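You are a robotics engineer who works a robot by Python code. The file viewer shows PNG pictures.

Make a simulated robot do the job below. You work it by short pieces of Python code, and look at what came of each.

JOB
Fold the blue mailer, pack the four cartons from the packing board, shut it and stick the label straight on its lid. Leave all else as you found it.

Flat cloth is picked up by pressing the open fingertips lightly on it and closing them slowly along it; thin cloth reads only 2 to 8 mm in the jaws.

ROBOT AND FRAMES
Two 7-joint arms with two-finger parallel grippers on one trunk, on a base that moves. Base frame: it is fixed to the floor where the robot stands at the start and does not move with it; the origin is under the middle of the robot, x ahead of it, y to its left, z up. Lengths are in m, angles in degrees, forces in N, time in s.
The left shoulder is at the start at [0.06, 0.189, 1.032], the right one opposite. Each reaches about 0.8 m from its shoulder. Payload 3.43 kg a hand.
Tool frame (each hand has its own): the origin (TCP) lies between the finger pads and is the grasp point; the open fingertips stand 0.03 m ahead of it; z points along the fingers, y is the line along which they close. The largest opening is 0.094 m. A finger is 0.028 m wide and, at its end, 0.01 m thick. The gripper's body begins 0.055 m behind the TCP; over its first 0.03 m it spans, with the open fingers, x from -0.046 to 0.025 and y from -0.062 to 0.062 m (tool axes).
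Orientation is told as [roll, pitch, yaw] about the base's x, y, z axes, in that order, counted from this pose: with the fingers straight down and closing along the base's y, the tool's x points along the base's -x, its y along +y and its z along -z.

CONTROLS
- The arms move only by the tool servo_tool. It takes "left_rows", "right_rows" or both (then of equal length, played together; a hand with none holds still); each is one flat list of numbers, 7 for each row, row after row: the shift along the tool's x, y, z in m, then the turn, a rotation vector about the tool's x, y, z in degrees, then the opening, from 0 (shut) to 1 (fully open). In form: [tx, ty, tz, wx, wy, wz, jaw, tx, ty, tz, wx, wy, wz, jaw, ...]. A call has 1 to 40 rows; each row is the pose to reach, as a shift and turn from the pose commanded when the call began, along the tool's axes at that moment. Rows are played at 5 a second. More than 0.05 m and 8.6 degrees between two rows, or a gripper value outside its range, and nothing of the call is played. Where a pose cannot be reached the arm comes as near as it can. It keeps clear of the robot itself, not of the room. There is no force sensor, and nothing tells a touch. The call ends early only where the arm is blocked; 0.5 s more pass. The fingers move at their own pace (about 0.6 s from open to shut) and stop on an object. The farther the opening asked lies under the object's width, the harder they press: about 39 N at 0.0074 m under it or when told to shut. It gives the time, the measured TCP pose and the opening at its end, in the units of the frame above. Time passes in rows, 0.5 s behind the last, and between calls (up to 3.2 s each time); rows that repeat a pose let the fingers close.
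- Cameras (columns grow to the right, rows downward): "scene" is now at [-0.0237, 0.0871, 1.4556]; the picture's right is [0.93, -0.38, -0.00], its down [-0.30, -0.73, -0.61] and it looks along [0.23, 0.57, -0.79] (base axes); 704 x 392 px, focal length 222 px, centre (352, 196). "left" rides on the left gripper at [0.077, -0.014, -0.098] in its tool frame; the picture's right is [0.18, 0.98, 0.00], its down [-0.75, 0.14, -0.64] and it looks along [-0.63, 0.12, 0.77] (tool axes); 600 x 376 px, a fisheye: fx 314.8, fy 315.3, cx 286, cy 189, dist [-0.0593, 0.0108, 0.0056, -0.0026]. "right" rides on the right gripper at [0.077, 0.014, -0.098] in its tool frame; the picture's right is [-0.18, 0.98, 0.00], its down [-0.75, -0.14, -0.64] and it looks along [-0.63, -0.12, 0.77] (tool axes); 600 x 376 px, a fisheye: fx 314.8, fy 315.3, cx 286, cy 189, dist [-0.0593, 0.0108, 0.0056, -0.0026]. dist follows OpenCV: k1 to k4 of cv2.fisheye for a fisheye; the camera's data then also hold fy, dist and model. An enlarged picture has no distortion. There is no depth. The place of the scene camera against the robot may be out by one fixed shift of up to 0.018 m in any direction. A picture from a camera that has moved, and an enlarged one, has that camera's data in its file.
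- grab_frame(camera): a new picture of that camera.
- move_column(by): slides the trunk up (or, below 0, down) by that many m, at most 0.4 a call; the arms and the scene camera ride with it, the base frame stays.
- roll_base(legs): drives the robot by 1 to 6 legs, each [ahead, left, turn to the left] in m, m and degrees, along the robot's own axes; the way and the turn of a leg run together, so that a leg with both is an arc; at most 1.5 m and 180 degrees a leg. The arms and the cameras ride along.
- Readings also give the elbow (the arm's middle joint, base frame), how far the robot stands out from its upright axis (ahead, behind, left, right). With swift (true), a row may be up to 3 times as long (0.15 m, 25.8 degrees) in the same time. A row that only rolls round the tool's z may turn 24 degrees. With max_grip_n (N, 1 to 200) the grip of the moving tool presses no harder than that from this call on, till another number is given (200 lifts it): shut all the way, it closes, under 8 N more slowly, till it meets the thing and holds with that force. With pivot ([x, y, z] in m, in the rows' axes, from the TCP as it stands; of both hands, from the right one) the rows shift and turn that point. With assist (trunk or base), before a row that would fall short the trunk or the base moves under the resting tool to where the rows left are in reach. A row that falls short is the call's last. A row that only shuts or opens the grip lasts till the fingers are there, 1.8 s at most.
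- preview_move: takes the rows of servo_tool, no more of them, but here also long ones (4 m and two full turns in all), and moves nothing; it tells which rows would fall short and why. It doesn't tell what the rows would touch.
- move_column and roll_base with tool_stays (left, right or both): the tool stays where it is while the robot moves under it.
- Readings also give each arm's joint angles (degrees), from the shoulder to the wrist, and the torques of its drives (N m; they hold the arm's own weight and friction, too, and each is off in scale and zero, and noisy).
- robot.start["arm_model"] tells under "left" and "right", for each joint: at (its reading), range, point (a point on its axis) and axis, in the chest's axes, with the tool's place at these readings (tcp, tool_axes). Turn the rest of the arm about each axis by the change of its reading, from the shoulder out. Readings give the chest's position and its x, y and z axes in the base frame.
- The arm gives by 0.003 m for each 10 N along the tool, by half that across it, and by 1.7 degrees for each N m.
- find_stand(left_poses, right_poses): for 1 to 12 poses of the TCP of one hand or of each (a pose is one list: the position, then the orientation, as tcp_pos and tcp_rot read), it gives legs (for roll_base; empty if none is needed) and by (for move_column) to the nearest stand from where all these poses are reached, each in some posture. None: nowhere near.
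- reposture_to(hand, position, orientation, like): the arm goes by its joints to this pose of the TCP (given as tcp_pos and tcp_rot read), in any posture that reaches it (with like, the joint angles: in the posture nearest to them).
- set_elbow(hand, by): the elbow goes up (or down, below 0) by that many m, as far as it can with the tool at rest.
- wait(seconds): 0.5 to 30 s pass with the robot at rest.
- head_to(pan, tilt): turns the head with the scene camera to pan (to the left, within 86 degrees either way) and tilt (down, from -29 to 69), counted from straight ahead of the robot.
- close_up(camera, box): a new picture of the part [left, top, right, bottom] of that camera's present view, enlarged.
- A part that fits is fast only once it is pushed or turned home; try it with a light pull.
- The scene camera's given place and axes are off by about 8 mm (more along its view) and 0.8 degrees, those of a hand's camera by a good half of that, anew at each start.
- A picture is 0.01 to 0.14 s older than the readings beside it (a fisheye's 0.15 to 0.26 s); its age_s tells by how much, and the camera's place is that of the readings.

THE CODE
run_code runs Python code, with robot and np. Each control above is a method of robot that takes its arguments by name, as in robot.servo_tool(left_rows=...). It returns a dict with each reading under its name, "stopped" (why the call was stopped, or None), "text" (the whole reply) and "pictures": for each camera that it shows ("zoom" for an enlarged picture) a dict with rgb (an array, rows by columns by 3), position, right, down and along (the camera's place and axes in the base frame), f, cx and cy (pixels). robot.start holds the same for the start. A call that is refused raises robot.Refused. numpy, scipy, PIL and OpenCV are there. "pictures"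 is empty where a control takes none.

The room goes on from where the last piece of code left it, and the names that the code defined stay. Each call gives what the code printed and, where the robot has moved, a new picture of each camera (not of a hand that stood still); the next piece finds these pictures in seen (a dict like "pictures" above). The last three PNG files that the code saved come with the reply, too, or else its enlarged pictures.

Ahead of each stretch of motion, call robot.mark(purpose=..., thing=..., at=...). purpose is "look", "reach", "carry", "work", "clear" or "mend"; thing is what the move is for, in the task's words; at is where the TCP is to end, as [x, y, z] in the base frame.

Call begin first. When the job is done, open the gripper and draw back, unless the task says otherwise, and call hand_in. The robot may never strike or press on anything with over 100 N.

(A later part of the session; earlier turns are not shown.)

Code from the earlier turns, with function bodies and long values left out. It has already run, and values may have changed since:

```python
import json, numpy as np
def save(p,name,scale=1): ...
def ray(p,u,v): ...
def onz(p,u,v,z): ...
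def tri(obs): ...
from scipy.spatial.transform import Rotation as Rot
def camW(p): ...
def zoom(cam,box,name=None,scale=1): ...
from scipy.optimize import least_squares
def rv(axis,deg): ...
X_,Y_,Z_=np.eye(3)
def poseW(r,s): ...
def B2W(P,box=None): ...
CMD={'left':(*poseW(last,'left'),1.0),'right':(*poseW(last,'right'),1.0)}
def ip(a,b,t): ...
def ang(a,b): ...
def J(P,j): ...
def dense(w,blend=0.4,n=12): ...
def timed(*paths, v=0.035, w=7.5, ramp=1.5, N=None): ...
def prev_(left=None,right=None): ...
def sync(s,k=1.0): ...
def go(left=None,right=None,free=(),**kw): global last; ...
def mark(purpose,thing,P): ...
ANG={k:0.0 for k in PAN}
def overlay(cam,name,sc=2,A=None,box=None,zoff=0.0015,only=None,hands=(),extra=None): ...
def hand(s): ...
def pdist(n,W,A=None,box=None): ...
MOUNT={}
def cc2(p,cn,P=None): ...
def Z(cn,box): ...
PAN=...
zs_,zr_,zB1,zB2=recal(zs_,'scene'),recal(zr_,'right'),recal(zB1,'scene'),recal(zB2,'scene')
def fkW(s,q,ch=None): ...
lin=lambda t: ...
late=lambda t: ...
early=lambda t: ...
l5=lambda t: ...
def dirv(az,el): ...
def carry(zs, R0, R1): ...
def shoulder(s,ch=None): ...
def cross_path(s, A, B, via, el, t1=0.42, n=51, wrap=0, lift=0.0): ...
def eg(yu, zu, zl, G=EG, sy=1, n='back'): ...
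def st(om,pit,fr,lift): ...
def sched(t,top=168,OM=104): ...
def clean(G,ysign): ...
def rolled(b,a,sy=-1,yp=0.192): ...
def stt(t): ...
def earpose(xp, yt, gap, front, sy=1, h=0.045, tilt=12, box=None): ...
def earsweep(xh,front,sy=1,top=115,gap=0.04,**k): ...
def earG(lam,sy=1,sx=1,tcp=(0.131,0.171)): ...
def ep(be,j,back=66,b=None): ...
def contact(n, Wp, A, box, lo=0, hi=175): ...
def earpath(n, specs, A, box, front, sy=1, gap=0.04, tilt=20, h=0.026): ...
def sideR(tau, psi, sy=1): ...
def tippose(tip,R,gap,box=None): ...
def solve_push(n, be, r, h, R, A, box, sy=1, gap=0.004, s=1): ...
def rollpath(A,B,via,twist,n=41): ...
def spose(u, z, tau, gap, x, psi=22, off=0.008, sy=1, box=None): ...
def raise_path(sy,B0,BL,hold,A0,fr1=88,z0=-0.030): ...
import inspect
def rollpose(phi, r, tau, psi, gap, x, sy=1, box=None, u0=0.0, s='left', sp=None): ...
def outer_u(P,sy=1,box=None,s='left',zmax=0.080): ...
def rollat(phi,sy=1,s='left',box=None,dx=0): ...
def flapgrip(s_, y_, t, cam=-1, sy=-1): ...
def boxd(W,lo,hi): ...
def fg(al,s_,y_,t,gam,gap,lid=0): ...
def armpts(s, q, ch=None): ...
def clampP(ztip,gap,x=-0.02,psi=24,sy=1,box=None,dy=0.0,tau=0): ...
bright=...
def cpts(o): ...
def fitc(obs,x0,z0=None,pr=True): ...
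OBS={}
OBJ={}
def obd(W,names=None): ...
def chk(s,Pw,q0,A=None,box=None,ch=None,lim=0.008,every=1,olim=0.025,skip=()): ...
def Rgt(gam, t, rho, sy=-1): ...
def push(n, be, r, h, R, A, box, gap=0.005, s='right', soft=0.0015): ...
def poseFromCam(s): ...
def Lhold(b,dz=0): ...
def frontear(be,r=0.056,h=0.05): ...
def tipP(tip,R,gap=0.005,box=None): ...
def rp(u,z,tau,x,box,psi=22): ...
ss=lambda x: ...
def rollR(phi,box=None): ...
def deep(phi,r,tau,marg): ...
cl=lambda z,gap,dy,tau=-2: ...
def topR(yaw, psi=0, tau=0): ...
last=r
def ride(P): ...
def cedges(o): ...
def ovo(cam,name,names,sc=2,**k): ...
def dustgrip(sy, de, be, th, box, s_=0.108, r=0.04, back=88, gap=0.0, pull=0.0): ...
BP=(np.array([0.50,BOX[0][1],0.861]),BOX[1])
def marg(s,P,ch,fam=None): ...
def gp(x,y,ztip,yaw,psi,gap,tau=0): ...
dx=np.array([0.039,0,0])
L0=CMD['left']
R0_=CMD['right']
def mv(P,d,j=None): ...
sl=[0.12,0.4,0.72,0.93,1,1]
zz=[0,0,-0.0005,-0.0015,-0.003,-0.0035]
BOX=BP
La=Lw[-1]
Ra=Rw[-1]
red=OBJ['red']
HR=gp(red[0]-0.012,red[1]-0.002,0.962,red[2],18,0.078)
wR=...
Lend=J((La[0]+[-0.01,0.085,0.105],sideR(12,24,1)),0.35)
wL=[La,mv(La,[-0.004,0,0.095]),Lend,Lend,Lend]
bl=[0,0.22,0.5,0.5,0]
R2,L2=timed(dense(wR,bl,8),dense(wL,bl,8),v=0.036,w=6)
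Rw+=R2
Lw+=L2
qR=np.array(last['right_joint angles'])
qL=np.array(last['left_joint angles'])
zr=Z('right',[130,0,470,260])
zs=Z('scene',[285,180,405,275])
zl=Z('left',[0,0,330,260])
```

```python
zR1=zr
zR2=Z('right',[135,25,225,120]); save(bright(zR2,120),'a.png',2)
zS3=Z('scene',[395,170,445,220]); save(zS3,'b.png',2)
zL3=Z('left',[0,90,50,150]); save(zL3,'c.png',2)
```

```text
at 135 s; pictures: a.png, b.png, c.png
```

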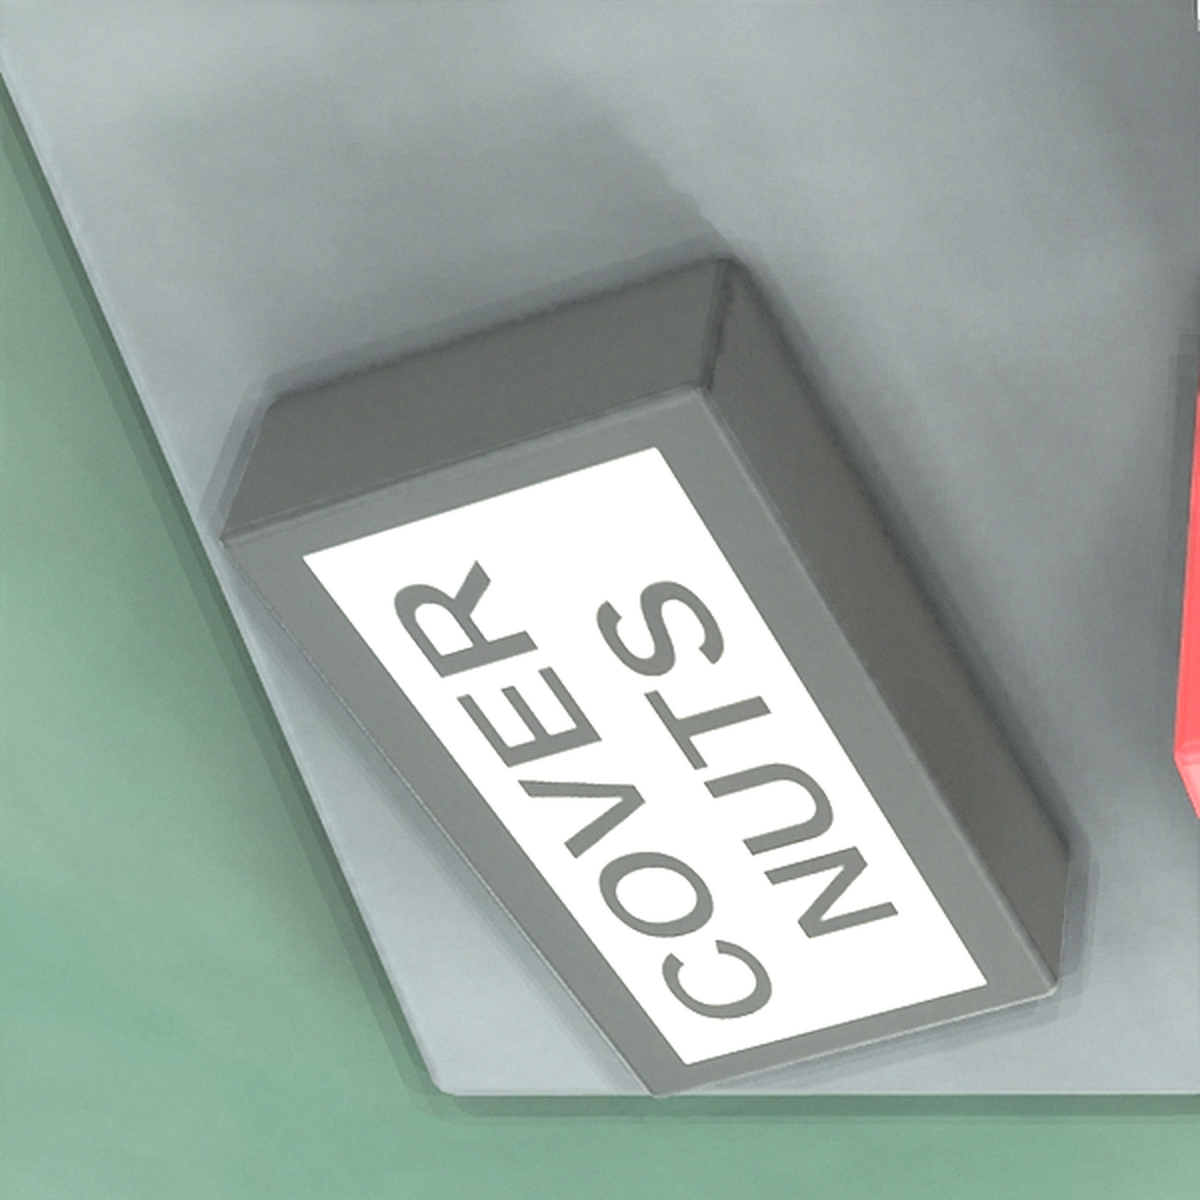

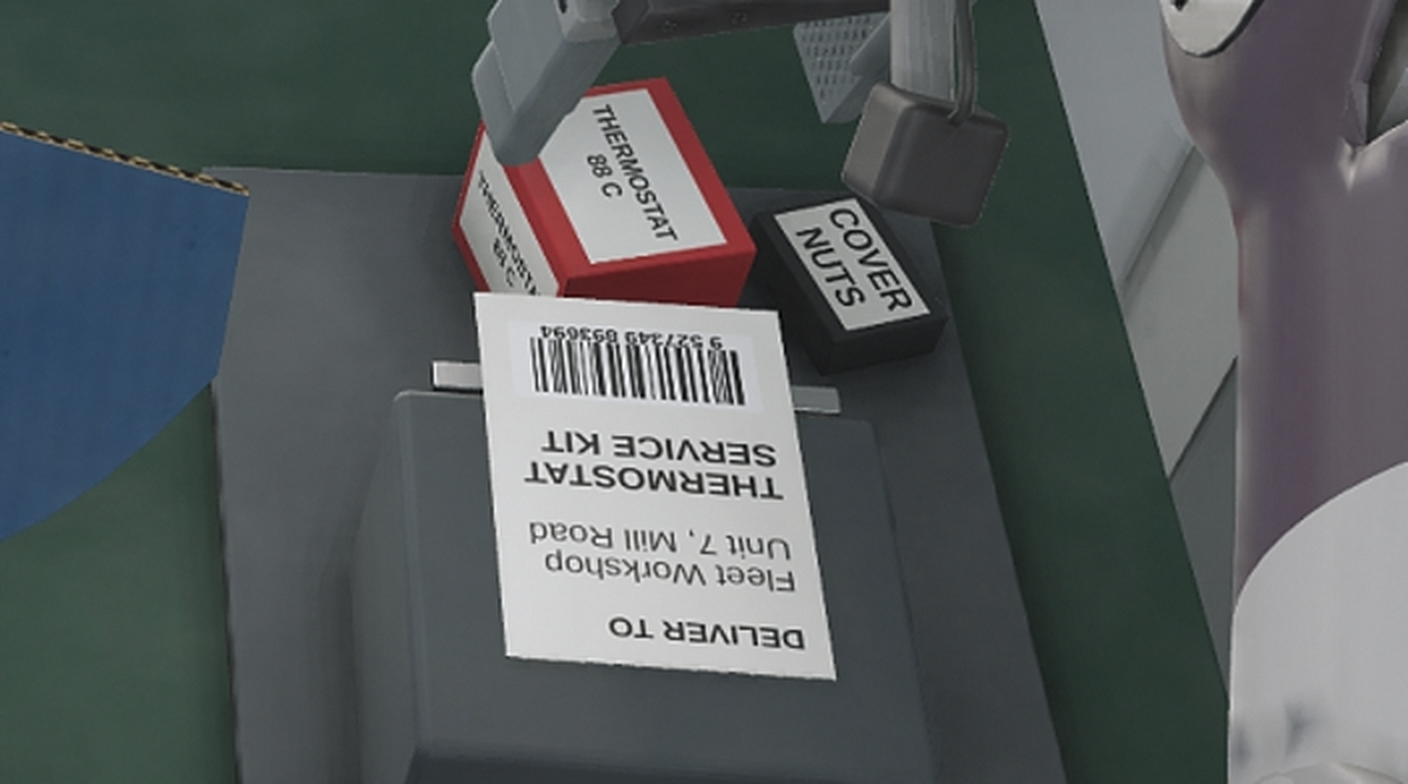

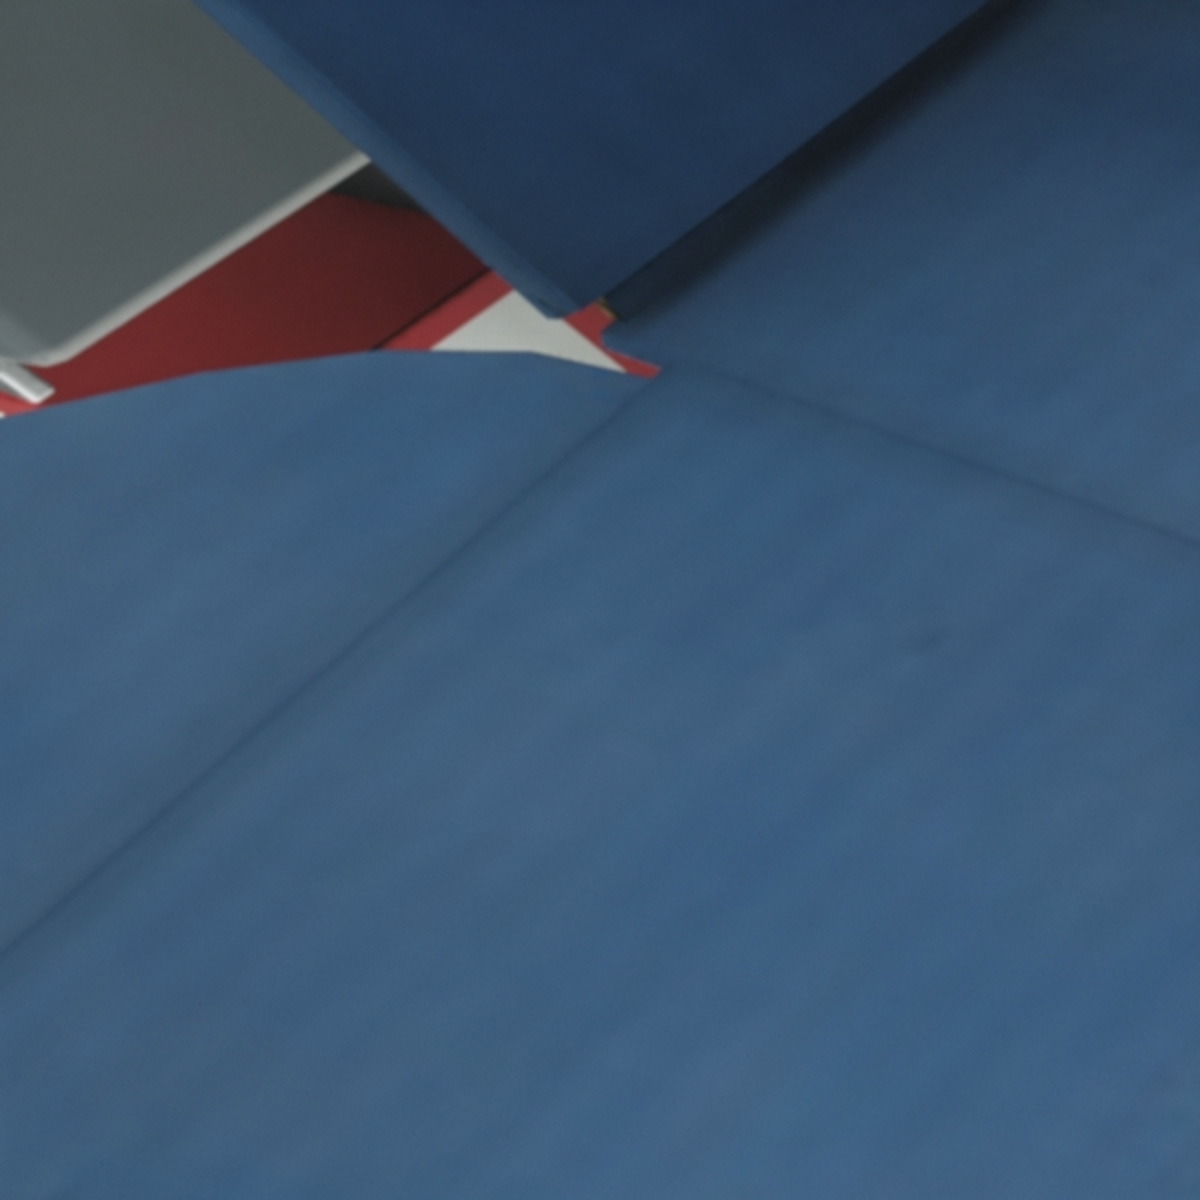

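```python
print(last['pictures'].keys())
NOM={}
for s in('left','right'):
    c=camW(last['pictures'][s]) if s in last['pictures'] else None
    if c is not None:
        P=poseW(last,s); NOM[s]=(P[1].T@(c['position']-P[0]),P[1].T@np.stack([c['right'],c['down'],c['along']],1)); print(s,NOM[s][0].round(4),MOUNT[s][0].round(4))
def fresh(s):
    c=camW(robot.grab_frame(camera=s)['pictures'][s]); R=np.stack([c['right'],c['down'],c['along']],1)@np.linalg.inv(NOM[s][1]); R=Rot.from_matrix(R).as_matrix()
    return (c['position']-R@NOM[s][0],R)
F=fresh('right'); print(F[0],poseW(last,'right')[0],CMD['right'][0],ang(F,poseW(last,'right')))
def Z(cn,box): return cc2(zoom(cn,box),cn,None if cn=='scene' else fresh(cn))
zR1=cc2(zR1,'right',F); zR2=cc2(zR2,'right',F)
OBS['red']+=[(zR1,2,368,514,(-1,-1,1)),(zR1,2,646,463,(-1,1,1)),(zR1,2,664,698,(1,1,1)),(zR1,2,463,735,(1,-1,1)),(zS3,2,666,77,(1,-1,1)),(zS3,2,756,250,(-1,-1,1)),(zS3,2,568,278,(-1,1,1)),(zS3,2,452,228,(1,1,0))]
OBS['black']+=[(zR2,2,220,540,(-1,-1,1)),(zR2,2,706,387,(-1,1,1)),(zR2,2,1058,988,(1,1,1)),(zR2,2,654,1097,(1,-1,1)),(zR2,2,272,405,(-1,-1,0)),(zR2,2,731,260,(-1,1,0)),(zR2,2,1070,850,(1,1,0)),(zS3,2,946,318,(-1,-1,1)),(zS3,2,934,353,(-1,-1,0)),(zS3,2,824,375,(-1,1,0))]
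for k in('red','black'): OBJ[k]=fitc(OBS[k],OBJ[k][:6],None)
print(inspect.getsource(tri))
for nm,ob in dict(farL=[(zR1,912,394),(zS3,474,292),(zB1,531,241)],farR=[(zR1,385,361),(zS3,777,312),(zB1,801,258)],nearL=[(zS3,506,656),(zB1,603,546)],nearR=[(zS3,837,680),(zB1,894,567)],plateL=[(zR1,1098,202),(zS3,432,361),(zB1,502,299)],plateR=[(zR1,259,127),(zS3,838,389),(zB1,862,323)],boardFR=[(zR2,440,1093),(zB1,866,178)],boardFL=[(zR1,845,619),(zB1,225,152),(zS3,203,166)]).items():
    print(nm,tri([(c,u/2,v/2) for c,u,v in ob]))
```

```text
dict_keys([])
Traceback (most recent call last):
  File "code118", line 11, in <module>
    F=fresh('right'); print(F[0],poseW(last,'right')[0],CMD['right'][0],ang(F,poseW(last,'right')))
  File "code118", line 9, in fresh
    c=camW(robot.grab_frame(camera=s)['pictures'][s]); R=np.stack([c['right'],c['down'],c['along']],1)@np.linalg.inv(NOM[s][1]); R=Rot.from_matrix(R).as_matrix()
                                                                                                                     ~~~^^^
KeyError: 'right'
at 135 s; pictures: none, as the robot has not moved
```

```python
NOM={}
for s in('left','right'):
    c=camW(robot.start['pictures'][s]); P=poseW(robot.start,s); NOM[s]=(P[1].T@(c['position']-P[0]),P[1].T@np.stack([c['right'],c['down'],c['along']],1)); print(s,NOM[s][0].round(4),MOUNT[s][0].round(4),NOM[s][1].T.round(3).tolist())
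F=fresh('right'); print(F[0],poseW(last,'right')[0],CMD['right'][0],ang(F,poseW(last,'right')))
def Z(cn,box): return cc2(zoom(cn,box),cn,None if cn=='scene' else fresh(cn))
zR1=cc2(zR1,'right',F); zR2=cc2(zR2,'right',F)
OBS['red']+=[(zR1,2,368,514,(-1,-1,1)),(zR1,2,646,463,(-1,1,1)),(zR1,2,664,698,(1,1,1)),(zR1,2,463,735,(1,-1,1)),(zS3,2,666,77,(1,-1,1)),(zS3,2,756,250,(-1,-1,1)),(zS3,2,568,278,(-1,1,1)),(zS3,2,452,228,(1,1,0))]
OBS['black']+=[(zR2,2,220,540,(-1,-1,1)),(zR2,2,706,387,(-1,1,1)),(zR2,2,1058,988,(1,1,1)),(zR2,2,654,1097,(1,-1,1)),(zR2,2,272,405,(-1,-1,0)),(zR2,2,731,260,(-1,1,0)),(zR2,2,1070,850,(1,1,0)),(zS3,2,946,318,(-1,-1,1)),(zS3,2,934,353,(-1,-1,0)),(zS3,2,824,375,(-1,1,0))]
for k in('red','black'): OBJ[k]=fitc(OBS[k],OBJ[k][:6],None)
for nm,ob in dict(farL=[(zR1,912,394),(zS3,474,292),(zB1,531,241)],farR=[(zR1,385,361),(zS3,777,312),(zB1,801,258)],nearL=[(zS3,506,656),(zB1,603,546)],nearR=[(zS3,837,680),(zB1,894,567)],plateL=[(zR1,1098,202),(zS3,432,361),(zB1,502,299)],plateR=[(zR1,259,127),(zS3,838,389),(zB1,862,323)],boardFR=[(zR2,440,1093),(zB1,866,178)],boardFL=[(zR1,845,619),(zB1,225,152),(zS3,203,166)]).items():
    try: print(nm,tri([(c,u/2,v/2) for c,u,v in ob]))
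    except Exception as e: print(e); break
```

```text
left [ 0.0757 -0.0169 -0.1012] [ 0.0719 -0.0145 -0.0938] [[0.183, 0.983, 0.0], [-0.754, 0.14, -0.642], [-0.631, 0.117, 0.767]]
right [ 0.0781  0.0149 -0.0975] [ 0.0809  0.0129 -0.0968] [[-0.186, 0.982, -0.003], [-0.753, -0.145, -0.642], [-0.631, -0.118, 0.767]]
[ 0.7104 -0.4183  0.9909] [ 0.7103 -0.4176  0.9888] [ 0.7062 -0.4192  0.9905] 0.2659204081184415
[ 0.7271 -0.4151  9.9567  0.0655  0.0524  0.0538  0.8675] [1.2 1.6 1.4 2.3 1.6 1.8 2.1 2.2 3.3 0.9 0.6 0.9 0.9]
[ 0.7322 -0.4908 13.434   0.0496  0.0347  0.0152  0.864 ] [3.2 1.1 0.8 4.  1.9 1.2 2.6 3.  1.6 1.  2.1 1.6 1.5 1.7]
farL (array([ 0.6667, -0.3622,  0.9433]), [0.0021950530267048547, 0.0009364094320478464, 0.0012768449752075881])
farR (array([ 0.6614, -0.4389,  0.9407]), [0.0019929788170264346, 0.0008105107973304321, 0.0012385174646559742])
nearL (array([ 0.5536, -0.3524,  0.9421]), [0.00035636079168381427, 0.00035636079168366026])
nearR (array([ 0.5476, -0.4292,  0.94  ]), [0.00024718014289747033, 0.00024718014289758016])
plateL (array([ 0.644, -0.348,  0.943]), [0.0019367806705947474, 0.0007936036560466343, 0.0011844434015504455])
plateR (array([ 0.6369, -0.4494,  0.9389]), [0.001344633562526319, 0.00043660625787560095, 0.000930669963887355])
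boardFR (array([ 0.7809, -0.5309,  0.8555]), [0.002282396302616358, 0.0022823963026163446])
boardFL (array([ 0.7794, -0.3146,  0.8697]), [0.002556610888294528, 0.001806163319647023, 0.0010694820426886014])
at 135 s; pictures: none, as the robot has not moved
```

```python
NOM['left']=(np.array([0.077,-0.014,-0.098]),NOM['left'][1]); NOM['right']=(np.array([0.077,0.014,-0.098]),NOM['right'][1])
ZBD=0.8655; OBJ['label']=[0.6073,-0.3957,-4.5,0.1135,0.077,0.002,0.9405]; OBJ['disp'][5]=0.0745
BOX=(np.array([0.4985,-0.0985,0.861]),BOX[1]); BYAW=-0.5
def grasp_on(o,ztip,psi,gap,ahead=0.0):
    c=np.array(o[:2])+ahead*rv(Z_,o[2])[:2,0]; return gp(c[0],c[1],ztip,o[2],psi,gap)
def place_obj(k,x,y,yaw=0): 
    p=B2W([x,y,0]); return [p[0],p[1],BYAW+yaw]+list(OBJ[k][3:6])+[0.8624]
def carried(o,G,P):
    # pose of a carton's corner points when the hand, which took it at G, is at P
    f=cpts(o); C=np.array([f(a,b,c) for a in np.linspace(-1,1,5) for b in np.linspace(-1,1,5) for c in(0,1)]); return P[0]+((C-G[0])@G[1])@P[1].T
def chkc(k,G,Pw,lim=0.02):
    for i,P in enumerate(Pw):
        C=carried(OBJ[k],G,P); o=['%s:%.0f'%(n,d*1e3) for n,d in obd(C).items() if n!=k and d<lim]+['%s:%.0f'%(n,pdist(n,C,ANG,BOX).min()*1e3) for n in PAN if pdist(n,C,ANG,BOX).min()<lim]
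        if o: print('  carton',i,o)
sync('right',0.7); red=OBJ['red']; red[6]=ZBD
G=grasp_on(red,0.884,18,0.076,0.006)
R1=timed(dense([CMD['right'],mv(G,[-0.006,0,0.045]),G],0.4),v=0.022,w=5)+[mv(G,[0,0,0],0.45),mv(G,[0,0,0],0.3),mv(G,[0,0,0],0.3)]
qR=np.array(last['right_joint angles']); path=chk('right',R1,qR,ANG,BOX,olim=0.015)
ro=place_obj('red',0.032,0.046); Pp=mv(grasp_on(ro,0.884-ZBD+0.8624,18,0,0.006),[0,0,0],0.3)
def carry_far(G,Pp,zc):
    j=G[2]; up=zc-G[0][2]
    return dense([G,mv(G,[0,0,up+0.006]),J((np.array([0.55,-0.385,zc+0.006]),ip(G,Pp,0.4)[1]),j),J((np.array([0.49,-0.29,zc+0.004]),ip(G,Pp,0.7)[1]),j),J((np.r_[Pp[0][:2]+[-0.012,-0.01],zc],Pp[1]),j),mv(Pp,[0,0,0.03]),Pp],[0,0.22,0.5,0.5,0.3,0.4,0],8)
G3=mv(G,[0,0,0],0.3)
R2=timed(carry_far(G3,Pp,G[0][2]+0.102),v=0.038,w=6,ramp=2.5)
path=chk('right',R2,path[-1],ANG,BOX,lim=0.015,olim=0.015,skip=('red',)); chkc('red',G,R2)
```

```text
reach 9 of 9
0 [ 0.711 -0.418  0.984] 0.83 [8, 63, -2, 65, 9, 38, -25]  
1 [ 0.715 -0.416  0.968] 0.82 [8, 63, 5, 59, 9, 37, -25]  
2 [ 0.718 -0.416  0.951] 0.81 [8, 63, 9, 54, 9, 37, -25]  f+~red:13 f-~red:11
3 [ 0.721 -0.416  0.935] 0.81 [8, 65, 12, 49, 9, 37, -25]  f+~red:13 f-~red:12
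4 [ 0.723 -0.416  0.918] 0.81 [8, 67, 14, 45, 9, 37, -25]  f+~red:12 f-~red:12 f-~black:12
5 [ 0.724 -0.416  0.913] 0.81 [8, 68, 14, 44, 9, 37, -25]  f+~red:12 f+~board:14 f-~red:12 f-~black:10 f-~board:14
6 [ 0.724 -0.416  0.913] 0.45 [8, 68, 14, 44, 9, 37, -25]  f+~red:0 f+~board:14 f-~red:0 f-~board:14
7 [ 0.724 -0.416  0.913] 0.3 [8, 68, 14, 44, 9, 37, -25]  f+~red:0 f+~board:14 f-~red:0 f-~board:14
8 [ 0.724 -0.416  0.913] 0.3 [8, 68, 14, 44, 9, 37, -25]  f+~red:0 f+~board:14 f-~red:0 f-~board:14
reach 21 of 21
0 [ 0.724 -0.416  0.92 ] 0.3 [8, 67, 13, 46, 9, 37, -25]  
1 [ 0.724 -0.416  0.942] 0.3 [8, 63, 15, 46, 9, 39, -24]  
2 [ 0.724 -0.416  0.98 ] 0.3 [8, 58, 19, 44, 8, 43, -23]  
3 [ 0.715 -0.414  1.014] 0.3 [8, 50, 23, 45, 8, 45, -23]  
4 [ 0.679 -0.408  1.021] 0.3 [7, 38, 32, 54, 8, 39, -22]  
5 [ 0.642 -0.401  1.021] 0.3 [7, 29, 38, 64, 9, 33, -22]  
6 [ 0.606 -0.393  1.02 ] 0.3 [7, 18, 46, 69, 9, 29, -21]  
7 [ 0.571 -0.38   1.02 ] 0.3 [5, 10, 51, 77, 9, 25, -19]  
8 [ 0.539 -0.36   1.02 ] 0.3 [2, 1, 59, 80, 6, 22, -13]  
9 [ 0.516 -0.331  1.019] 0.3 [-3, -4, 61, 85, 2, 20, -3]  
10 [ 0.504 -0.295  1.019] 0.3 [-9, -7, 64, 85, -5, 20, 10]  
11 [ 0.5   -0.258  1.018] 0.3 [-16, -6, 64, 84, -11, 21, 23]  
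12 [ 0.499 -0.221  1.017] 0.3 [-22, -5, 66, 80, -15, 24, 33]  
13 [ 0.502 -0.184  1.017] 0.3 [-28, -2, 65, 74, -17, 27, 40]  
14 [ 0.506 -0.146  1.016] 0.3 [-32, 3, 63, 70, -19, 30, 46]  
15 [ 0.51  -0.109  1.015] 0.3 [-37, 10, 59, 65, -20, 33, 51]  
16 [ 0.516 -0.073  1.007] 0.3 [-40, 17, 56, 59, -20, 36, 55]  
17 [ 0.522 -0.058  0.976] 0.3 [-41, 25, 53, 56, -21, 34, 58]  
18 [ 0.527 -0.053  0.939] 0.3 [-41, 30, 55, 50, -22, 32, 59]  
19 [ 0.528 -0.053  0.917] 0.3 [-41, 34, 55, 49, -24, 30, 60]  
20 [ 0.528 -0.053  0.909] 0.3 [-41, 35, 57, 46, -24, 30, 60] f+/bottom:14.1 f-/bottom:14.1 
  carton 0 ['board:7']
  carton 18 ['back:15', 'lid:18']
  carton 19 ['bottom:7', 'back:13']
  carton 20 ['bottom:-0', 'back:13']
at 135 s; pictures: none, as the robot has not moved
```

```python
mark('reach','red thermostat carton',G)
ok=go(right=R1,max_grip_n=16)
g=last['right_finger_gap']
if ok and 0.046<g<0.06:
    r=prev_(right=R2)
    if 'every row' in r['text']:
        mark('carry','red thermostat carton',Pp)
        go(right=R2)
zr=Z('right',[130,0,470,260]); overlay(zr,'a.png',2,only=['bottom'],extra=cedges(ro))
```

```text
t 138.1 rows 9 chest [ 0.0615 -0.1591  1.1905 -0.5   ]
right at [ 0.7248 -0.4163  0.9109] err mm [ 1.  -0.6 -1.6] deg [0.2 0.1 0.1] gap 0.0567 q [8.0, 80.1, -13.6, 62.3, 9.9, 34.4, -25.6] tq [-0.01, -17.3, -7.07, -3.67, -0.02, -0.39, -0.02]
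preview: every row is in reach
t 143.3 rows 21 chest [ 0.0605 -0.1577  1.1912 -0.5   ]
right at [ 0.5274 -0.0562  0.9092] err mm [-0.3 -3.5 -0.2] deg [ 0.1 -0.   0.2] gap 0.0567 q [-40.5, 52.6, 13.2, 83.8, -36.0, 19.9, 73.4] tq [0.17, -15.27, -6.35, -2.56, -0.18, -0.12, -0.05]
at 143 s; pictures: scene, right, a.png
```

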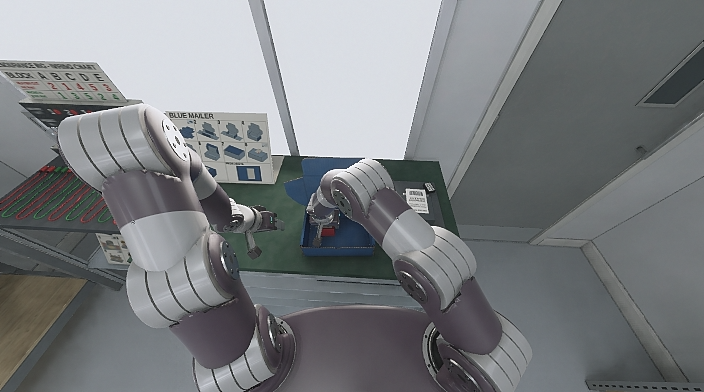

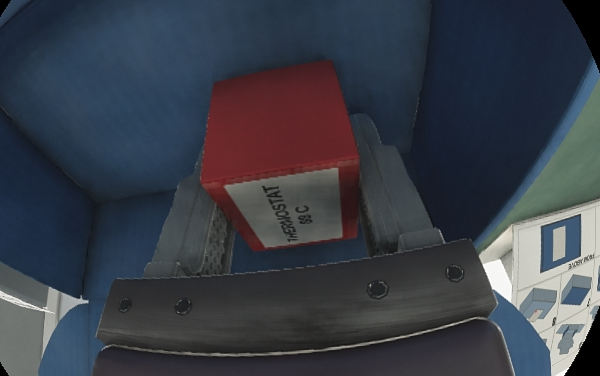

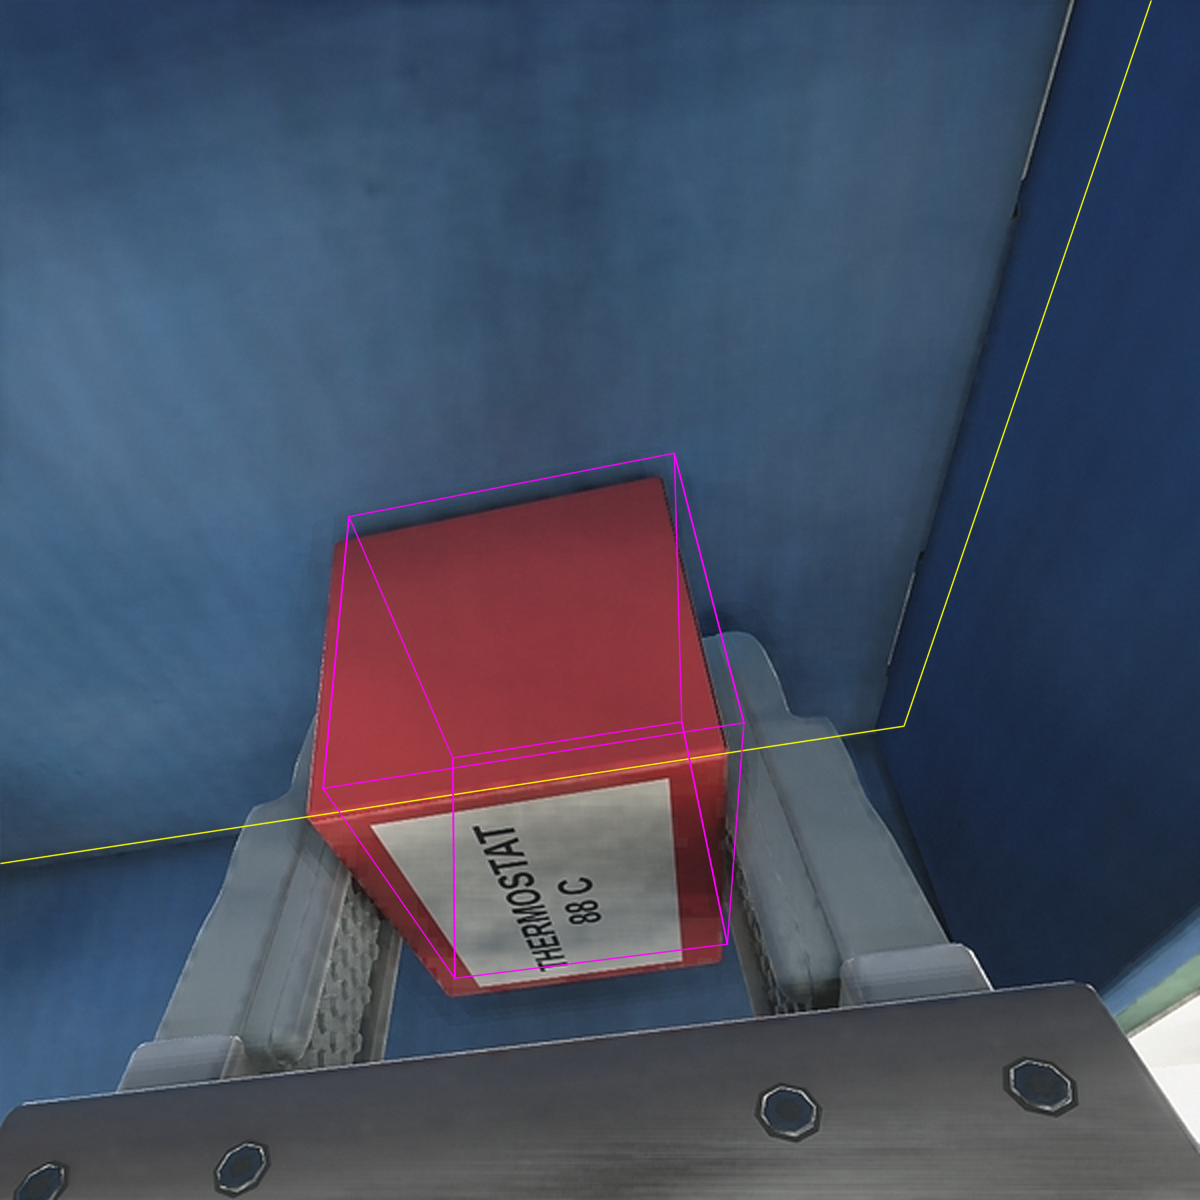

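```python
def fitpose(obs,o):
    def res(x):
        f=cpts([x[0],x[1],x[2]]+list(o[3:6])+[x[3]]); r=[]
        for cam,sc,u,v,c in obs:
            X=f(*c); oo,d=ray(cam,u/sc,v/sc); r.append(((X-oo)-d*((X-oo)@d))*1e3)
        return np.concatenate(r)
    s=least_squares(res,[o[0],o[1],o[2],o[6]],x_scale=[.001,.001,1,.001]); print(s.x.round(4),np.linalg.norm(s.fun.reshape(-1,3),axis=1).round(1)); return [s.x[0],s.x[1],s.x[2]]+list(o[3:6])+[s.x[3]]
ro2=fitpose([(zr,2,334,544,(-1,-1,0)),(zr,2,661,477,(-1,1,0)),(zr,2,308,819,(-1,-1,1)),(zr,2,727,748,(-1,1,1)),(zr,2,450,997,(1,-1,1)),(zr,2,722,961,(1,1,1))],ro)
print(onz(zr,874/2,731/2,0.8622),B2W([0.0776,0.1151,0.0012]))
```

```text
[ 0.5326 -0.0548  0.5727  0.8653] [0.5 0.4 0.1 0.5 0.1 0.1]
[0.5791 0.0172 0.8622] [0.5771 0.0159 0.8622]
at 143 s; pictures: none, as the robot has not moved
```

```python
ZBD=0.867; OBJ['board'][5]=0.007
OBJ['red']=ro2[:6]+[0.8625]
P0=CMD['right']; Pd=mv(P0,[0,0,-0.0022]); Po=mv(Pd,[0,0,0],0.074/0.094)
blk=OBJ['black']; blk[6]=ZBD; blk[5]=0.0145
GB=grasp_on(blk,0.8735,18,0.058,0.002); HB=mv(GB,[-0.004,0,0.035])
zc=1.012
way=dense([Po,mv(Po,[-0.006,0,zc-Po[0][2]]),J((np.array([0.49,-0.29,zc]),ip(Po,HB,0.3)[1]),0.7),J((np.array([0.55,-0.41,zc+0.004]),ip(Po,HB,0.6)[1]),0.65),mv(HB,[-0.012,0,zc-HB[0][2]]),HB],[0,0.25,0.5,0.5,0.4,0],8)
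R1=[mv(P0,[0,0,-0.0015]),Pd,Po,Po]; R2=timed(way,v=0.042,w=6,ramp=2)
qR=np.array(last['right_joint angles']); path=chk('right',R2,qR,ANG,BOX,lim=0.015,olim=0.02,every=1)
r=prev_(right=R1+R2)
if 'every row' in r['text']:
    go(right=R1)
    mark('reach','black cover nuts carton',GB)
    go(right=R2)
    zr=Z('right',[170,0,430,220]); ovo(zr,'a.png',['black'],hands=[hand('right')])
```

```text
reach 19 of 19
0 [ 0.527 -0.053  0.917] 0.79 [-41, 50, 17, 81, -34, 22, 71]  f+~red:13 f-~red:9
1 [ 0.525 -0.053  0.948] 0.79 [-41, 42, 24, 78, -29, 25, 66]  f+~red:13 f-~red:9
2 [ 0.523 -0.053  0.989] 0.79 [-41, 37, 22, 80, -25, 29, 62]  
3 [ 0.518 -0.085  1.01 ] 0.78 [-38, 28, 29, 83, -24, 28, 58]  
4 [ 0.512 -0.125  1.012] 0.76 [-34, 19, 38, 85, -24, 25, 54]  
5 [ 0.507 -0.166  1.012] 0.75 [-29, 12, 45, 87, -23, 21, 48]  
6 [ 0.502 -0.206  1.012] 0.73 [-24, 7, 48, 91, -21, 18, 40]  
7 [ 0.5   -0.247  1.012] 0.72 [-17, 1, 54, 91, -15, 17, 27]  
8 [ 0.503 -0.288  1.013] 0.7 [-10, -1, 57, 91, -6, 16, 11]  
9 [ 0.511 -0.328  1.013] 0.68 [-3, 0, 55, 91, 3, 16, -5]  
10 [ 0.528 -0.365  1.014] 0.67 [4, 3, 53, 87, 10, 19, -19]  
11 [ 0.554 -0.397  1.015] 0.66 [8, 11, 47, 84, 14, 21, -29]  
12 [ 0.585 -0.424  1.015] 0.64 [12, 19, 43, 77, 15, 26, -33]  
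13 [ 0.619 -0.446  1.014] 0.64 [14, 29, 34, 71, 15, 30, -36]  
14 [ 0.655 -0.465  1.013] 0.63 [15, 39, 28, 61, 14, 37, -37]  
15 [ 0.691 -0.483  1.006] 0.62 [16, 52, 17, 53, 13, 43, -37]  
16 [ 0.715 -0.492  0.977] 0.62 [16, 63, 14, 42, 12, 47, -37]  
17 [ 0.72  -0.492  0.947] 0.62 [16, 67, 16, 35, 12, 47, -37]  
18 [ 0.721 -0.492  0.937] 0.62 [16, 69, 16, 33, 12, 47, -37]  
preview: every row is in reach
t 144.4 rows 4 chest [ 0.0604 -0.1578  1.1912 -0.5   ]
right at [ 0.5283 -0.055   0.9073] err mm [ 0.7 -2.2  0.1] deg [0.  0.1 0.2] gap 0.0735 q [-40.6, 53.0, 13.1, 83.5, -35.8, 20.0, 73.3] tq [0.14, -14.62, -6.22, -2.23, -0.17, -0.16, -0.06]
t 149.0 rows 19 chest [ 0.0606 -0.1606  1.1918 -0.5   ]
right at [ 0.722  -0.4959  0.9367] err mm [ 0.8 -3.4 -0.3] deg [0.3 0.1 0.2] gap 0.0597 q [16.5, 78.6, -9.0, 52.0, 13.5, 43.5, -38.9] tq [0.14, -18.1, -7.12, -3.32, 0.01, -0.42, -0.02]
at 149 s; pictures: scene, right, a.png
```

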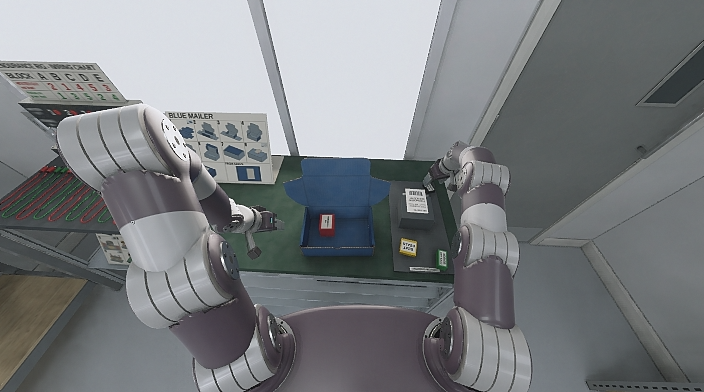

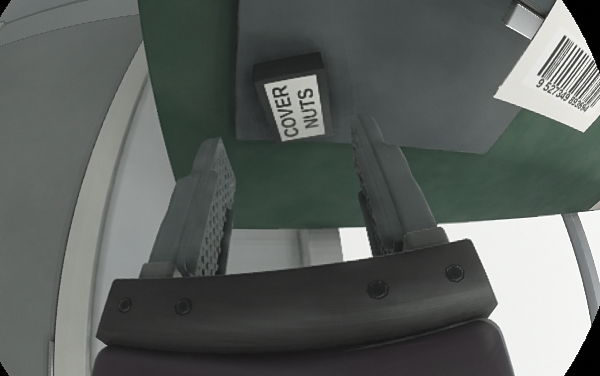

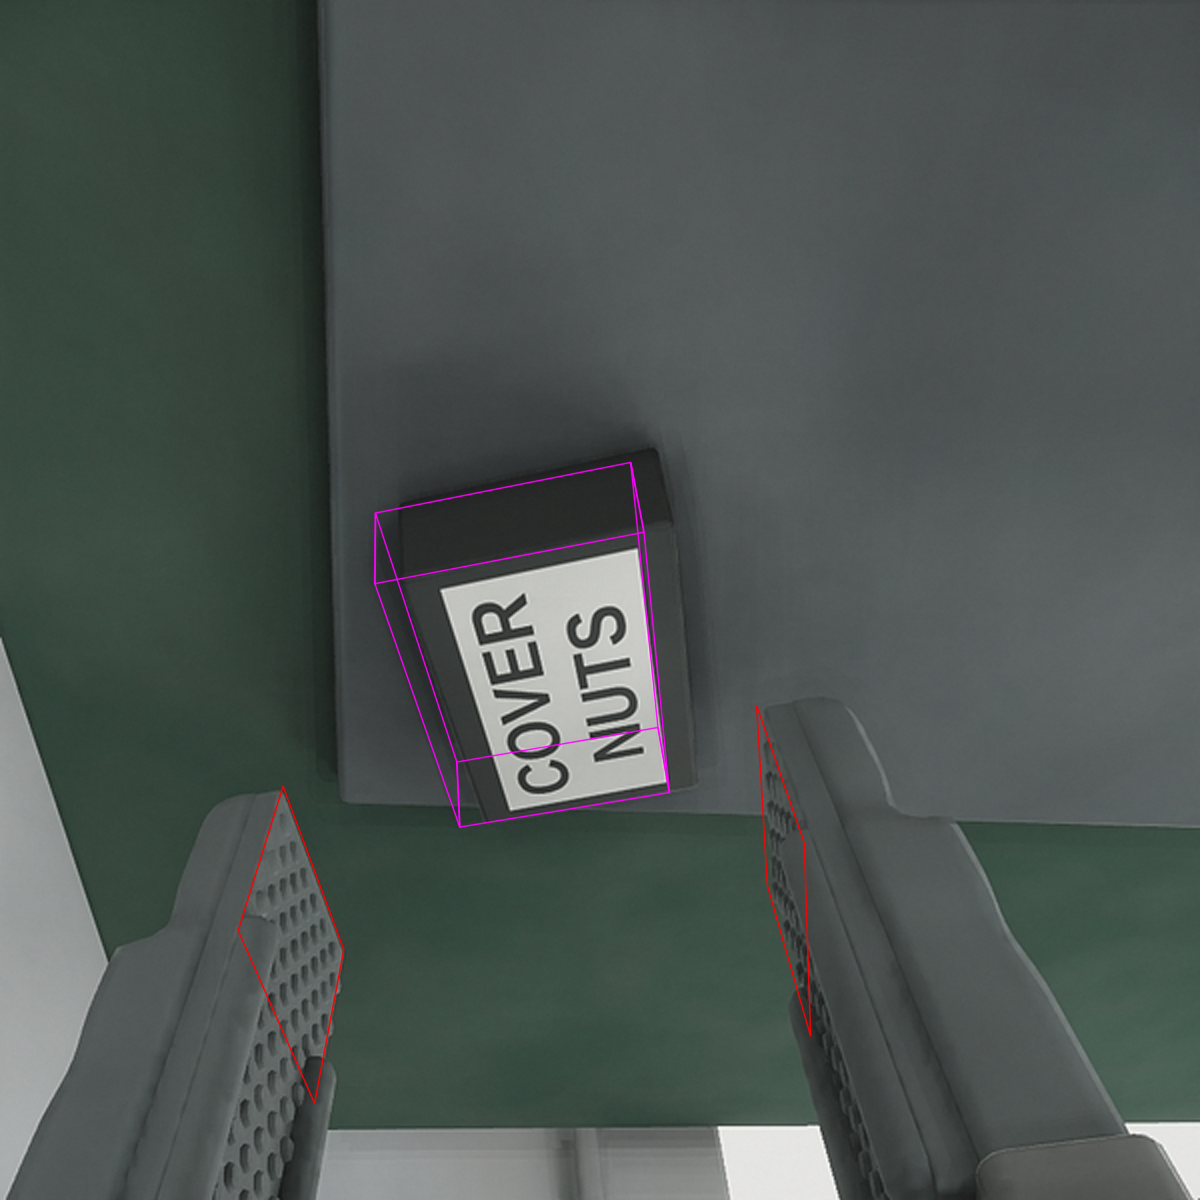

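```python
b2=fitpose([(zr,2,400,504,(-1,-1,0)),(zr,2,657,447,(-1,1,0)),(zr,2,403,573,(-1,-1,1)),(zr,2,674,520,(-1,1,1)),(zr,2,695,786,(1,1,1)),(zr,2,484,820,(1,-1,1))],[0.7322,-0.4908,13.4,0.0490,0.0340,0.0148,0.867])
F=fresh('right'); print(F[0],poseW(last,'right')[0],CMD['right'][0])
zR4=Z('right',[470,0,600,140]); ovo(zR4,'a.png',['label'])
```

```text
[ 0.7287 -0.4874 13.9856  0.8689] [0.4 0.1 0.2 0.2 0.1 0.2]
[ 0.7227 -0.4953  0.9361] [ 0.722  -0.4959  0.9367] [ 0.7212 -0.4925  0.937 ]
at 149 s; pictures: a.png
```

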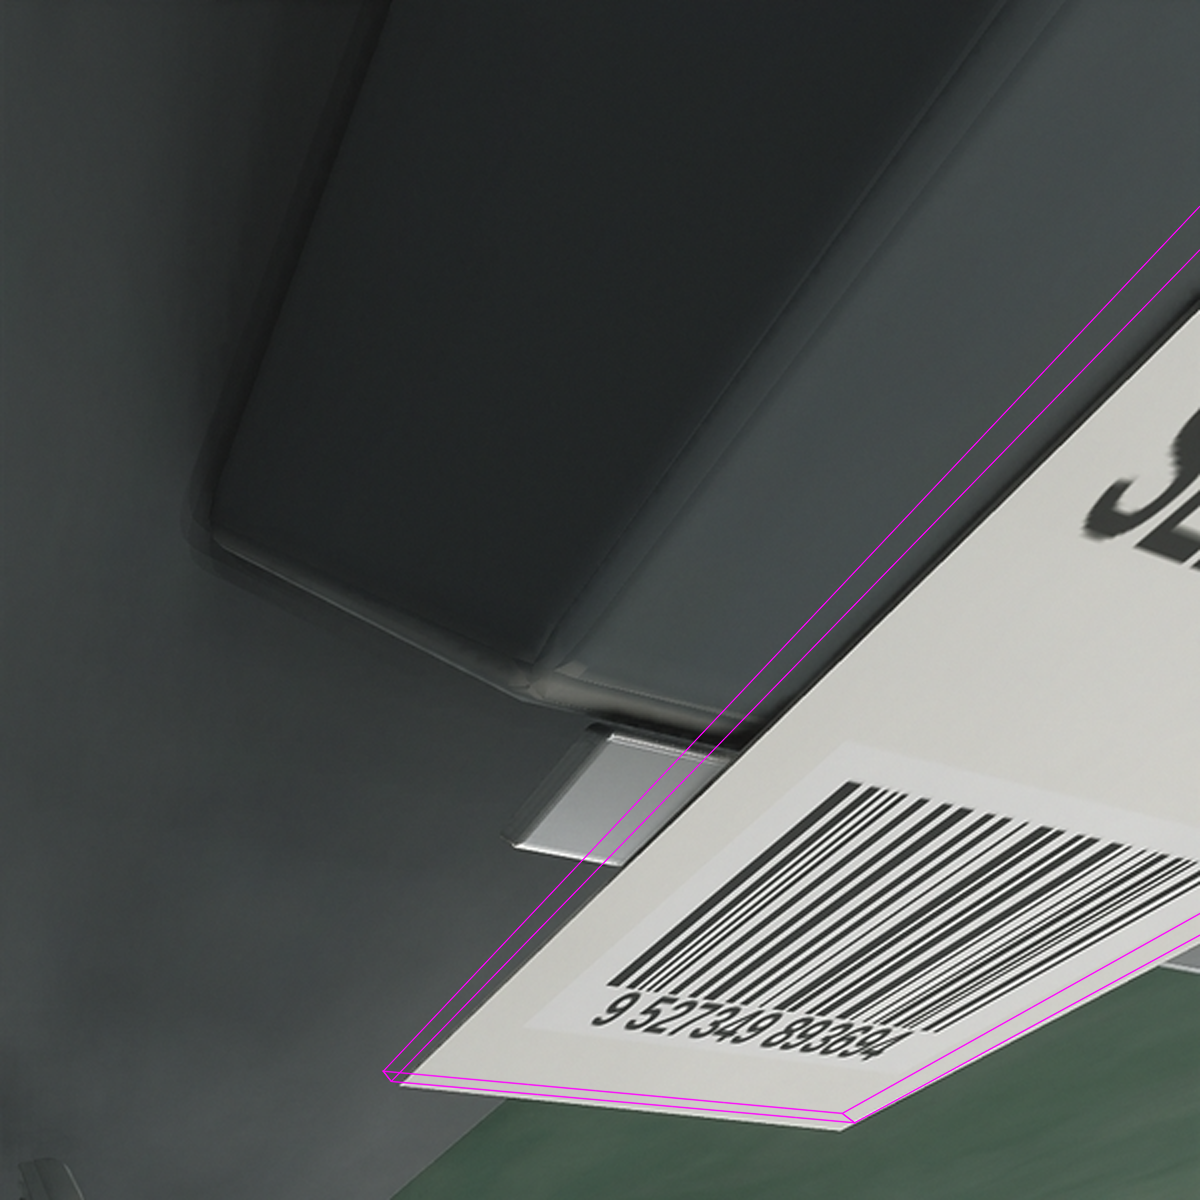

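```python
ob=[o for o in OBS['black'] if o[0] is zR2]+[(zr,2,400,504,(-1,-1,0)),(zr,2,657,447,(-1,1,0)),(zr,2,403,573,(-1,-1,1)),(zr,2,674,520,(-1,1,1)),(zr,2,695,786,(1,1,1)),(zr,2,484,820,(1,-1,1))]
b3=fitc(ob,b2[:6],None)
for nm,ob in dict(farL=[(zR1,912,394),(zR4,840,1132)],farR=[(zR1,385,361),(zR4,399,1086)],plateR=[(zR1,259,127),(zR4,513,848)],plateRn=[(zR1,249,32),(zR4,611,735)]).items(): print(nm,tri([(c,u/2,v/2) for c,u,v in ob]))
```

```text
[ 0.7292 -0.4877 14.2565  0.0493  0.0342  0.0146  0.8701] [1.4 0.9 0.9 1.4 0.9 0.9 0.1 0.8 1.  1.3 0.9 1.  1.4]
farL (array([ 0.6693, -0.3604,  0.9422]), [0.0003503788078967836, 0.00035037880789670297])
farR (array([ 0.6615, -0.4375,  0.9432]), [0.0003637433611846452, 0.00036374336118472186])
plateR (array([ 0.6363, -0.4474,  0.9434]), [0.0001460560059780086, 0.00014605600597814215])
plateRn (array([ 0.6288, -0.4464,  0.943 ]), [0.0001191149003920522, 0.00011911490039221769])
at 149 s; pictures: none, as the robot has not moved
```

```python
ZBD=0.8688; OBJ['board'][5]=0.0088; OBJ['label']=[0.6088,-0.3945,-5.3,0.1135,0.0775,0.001,0.942]; OBJ['disp'][5]=0.076
OBJ['black']=blk=[0.729,-0.4876,14.1,0.049,0.034,0.0147,ZBD]
sync('right',0.85)
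G=grasp_on(blk,ZBD+0.0061,18,0.056,0.003)
R1=timed(dense([CMD['right'],mv(G,[-0.001,0,0.015]),G],0.4),v=0.013,w=5)+[mv(G,[0,0,0],0.33),mv(G,[0,0,0],0.15),mv(G,[0,0,0],0.15)]
qR=np.array(last['right_joint angles']); path=chk('right',R1,qR,ANG,BOX,olim=0.015,every=3,skip=('black',))
bo=place_obj('black',0.030,-0.046); Pp=mv(grasp_on(bo,0.8624+0.0061,18,0,0.003),[0,0,0],0.15)
G3=mv(G,[0,0,0],0.15); zc=G[0][2]+0.1
way=dense([G3,mv(G3,[0,0,0.106]),J((np.array([0.55,-0.42,zc+0.006]),ip(G3,Pp,0.4)[1]),0.15),J((np.array([0.49,-0.30,zc+0.004]),ip(G3,Pp,0.7)[1]),0.15),J((np.r_[Pp[0][:2]+[-0.008,-0.006],zc],Pp[1]),0.15),mv(Pp,[0,0,0.03]),Pp],[0,0.22,0.5,0.5,0.35,0.4,0],8)
R2=timed(way,v=0.038,w=6,ramp=2.5)
path=chk('right',R2,path[-1],ANG,BOX,lim=0.015,olim=0.015,skip=('black',),every=2); chkc('black',G,R2)
```

```text
reach 8 of 8
0 [ 0.722 -0.494  0.934] 0.61 [16, 73, 7, 40, 13, 45, -38]  
3 [ 0.723 -0.489  0.907] 0.6 [15, 75, 13, 32, 13, 45, -38]  f+~board:5 f-~board:5
6 [ 0.723 -0.489  0.903] 0.15 [15, 75, 13, 32, 13, 45, -38]  f+~board:2 f-~board:2 body~label:14
7 [ 0.723 -0.489  0.903] 0.15 [15, 75, 13, 32, 13, 45, -38]  f+~board:2 f-~board:2 body~label:14
reach 20 of 20
0 [ 0.723 -0.489  0.911] 0.15 [15, 74, 12, 33, 13, 45, -38]  f+~board:9 f-~board:9
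2 [ 0.723 -0.489  0.97 ] 0.15 [15, 68, 6, 44, 12, 47, -37]  
4 [ 0.68  -0.472  1.009] 0.15 [15, 46, 23, 55, 13, 41, -36]  
6 [ 0.612 -0.444  1.009] 0.15 [13, 25, 42, 67, 14, 30, -35]  
8 [ 0.552 -0.402  1.009] 0.15 [9, 6, 58, 76, 13, 23, -29]  
10 [ 0.512 -0.341  1.008] 0.15 [-1, -7, 69, 80, 4, 20, -9]  
12 [ 0.499 -0.269  1.007] 0.15 [-14, -8, 70, 80, -10, 21, 19]  
14 [ 0.507 -0.195  1.004] 0.15 [-26, -3, 71, 70, -17, 27, 38]  
16 [ 0.518 -0.148  0.963] 0.15 [-32, 9, 73, 56, -20, 28, 48]  
18 [ 0.522 -0.145  0.904] 0.15 [-32, 20, 73, 51, -25, 22, 54] f+/table:11.6 f+/bottom:9.1 f-/table:11.6 f-/bottom:9.1 
19 [ 0.522 -0.145  0.897] 0.15 [-32, 21, 75, 48, -25, 22, 54] f+/table:4.2 f+/bottom:1.7 f-/table:4.2 f-/bottom:1.7 cam/front:11.5 
  carton 0 ['board:7']
  carton 18 ['bottom:7']
  carton 19 ['bottom:-0']
at 149 s; pictures: none, as the robot has not moved
```

```python
r=prev_(right=R1)
mark('reach','black cover nuts carton',G)
ok=go(right=R1)
g=last['right_finger_gap']
if ok and 0.028<g<0.04:
    r=prev_(right=R2)
    if 'every row' in r['text']:
        mark('carry','black cover nuts carton',Pp)
        go(right=R2)
zr=Z('right',[130,0,470,260]); overlay(zr,'a.png',2,only=['bottom'],extra=cedges(bo))
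```

```text
preview: every row is in reach
t 152.8 rows 8 chest [ 0.0606 -0.1606  1.1918 -0.5   ]
right at [ 0.7236 -0.4885  0.9034] err mm [ 0.6  0.6 -0. ] deg [-0.1  0.1 -0. ] gap 0.0344 q [15.6, 82.5, -8.1, 49.1, 13.3, 41.4, -38.8] tq [-0.5, -17.64, -6.89, -3.06, 0.05, -0.18, -0.03]
preview: every row is in reach
t 157.2 rows 20 chest [ 0.0589 -0.159   1.1885 -0.5   ]
right at [ 0.5214 -0.1421  0.8976] err mm [-0.4  2.6  0.6] deg [-0.3  0.  -0.1] gap 0.0344 q [-31.9, 41.4, 27.5, 89.3, -57.4, 11.6, 87.6] tq [-1.4, -8.9, -3.65, -0.74, 0.03, -0.54, -0.03]
at 157 s; pictures: scene, right, a.png
```

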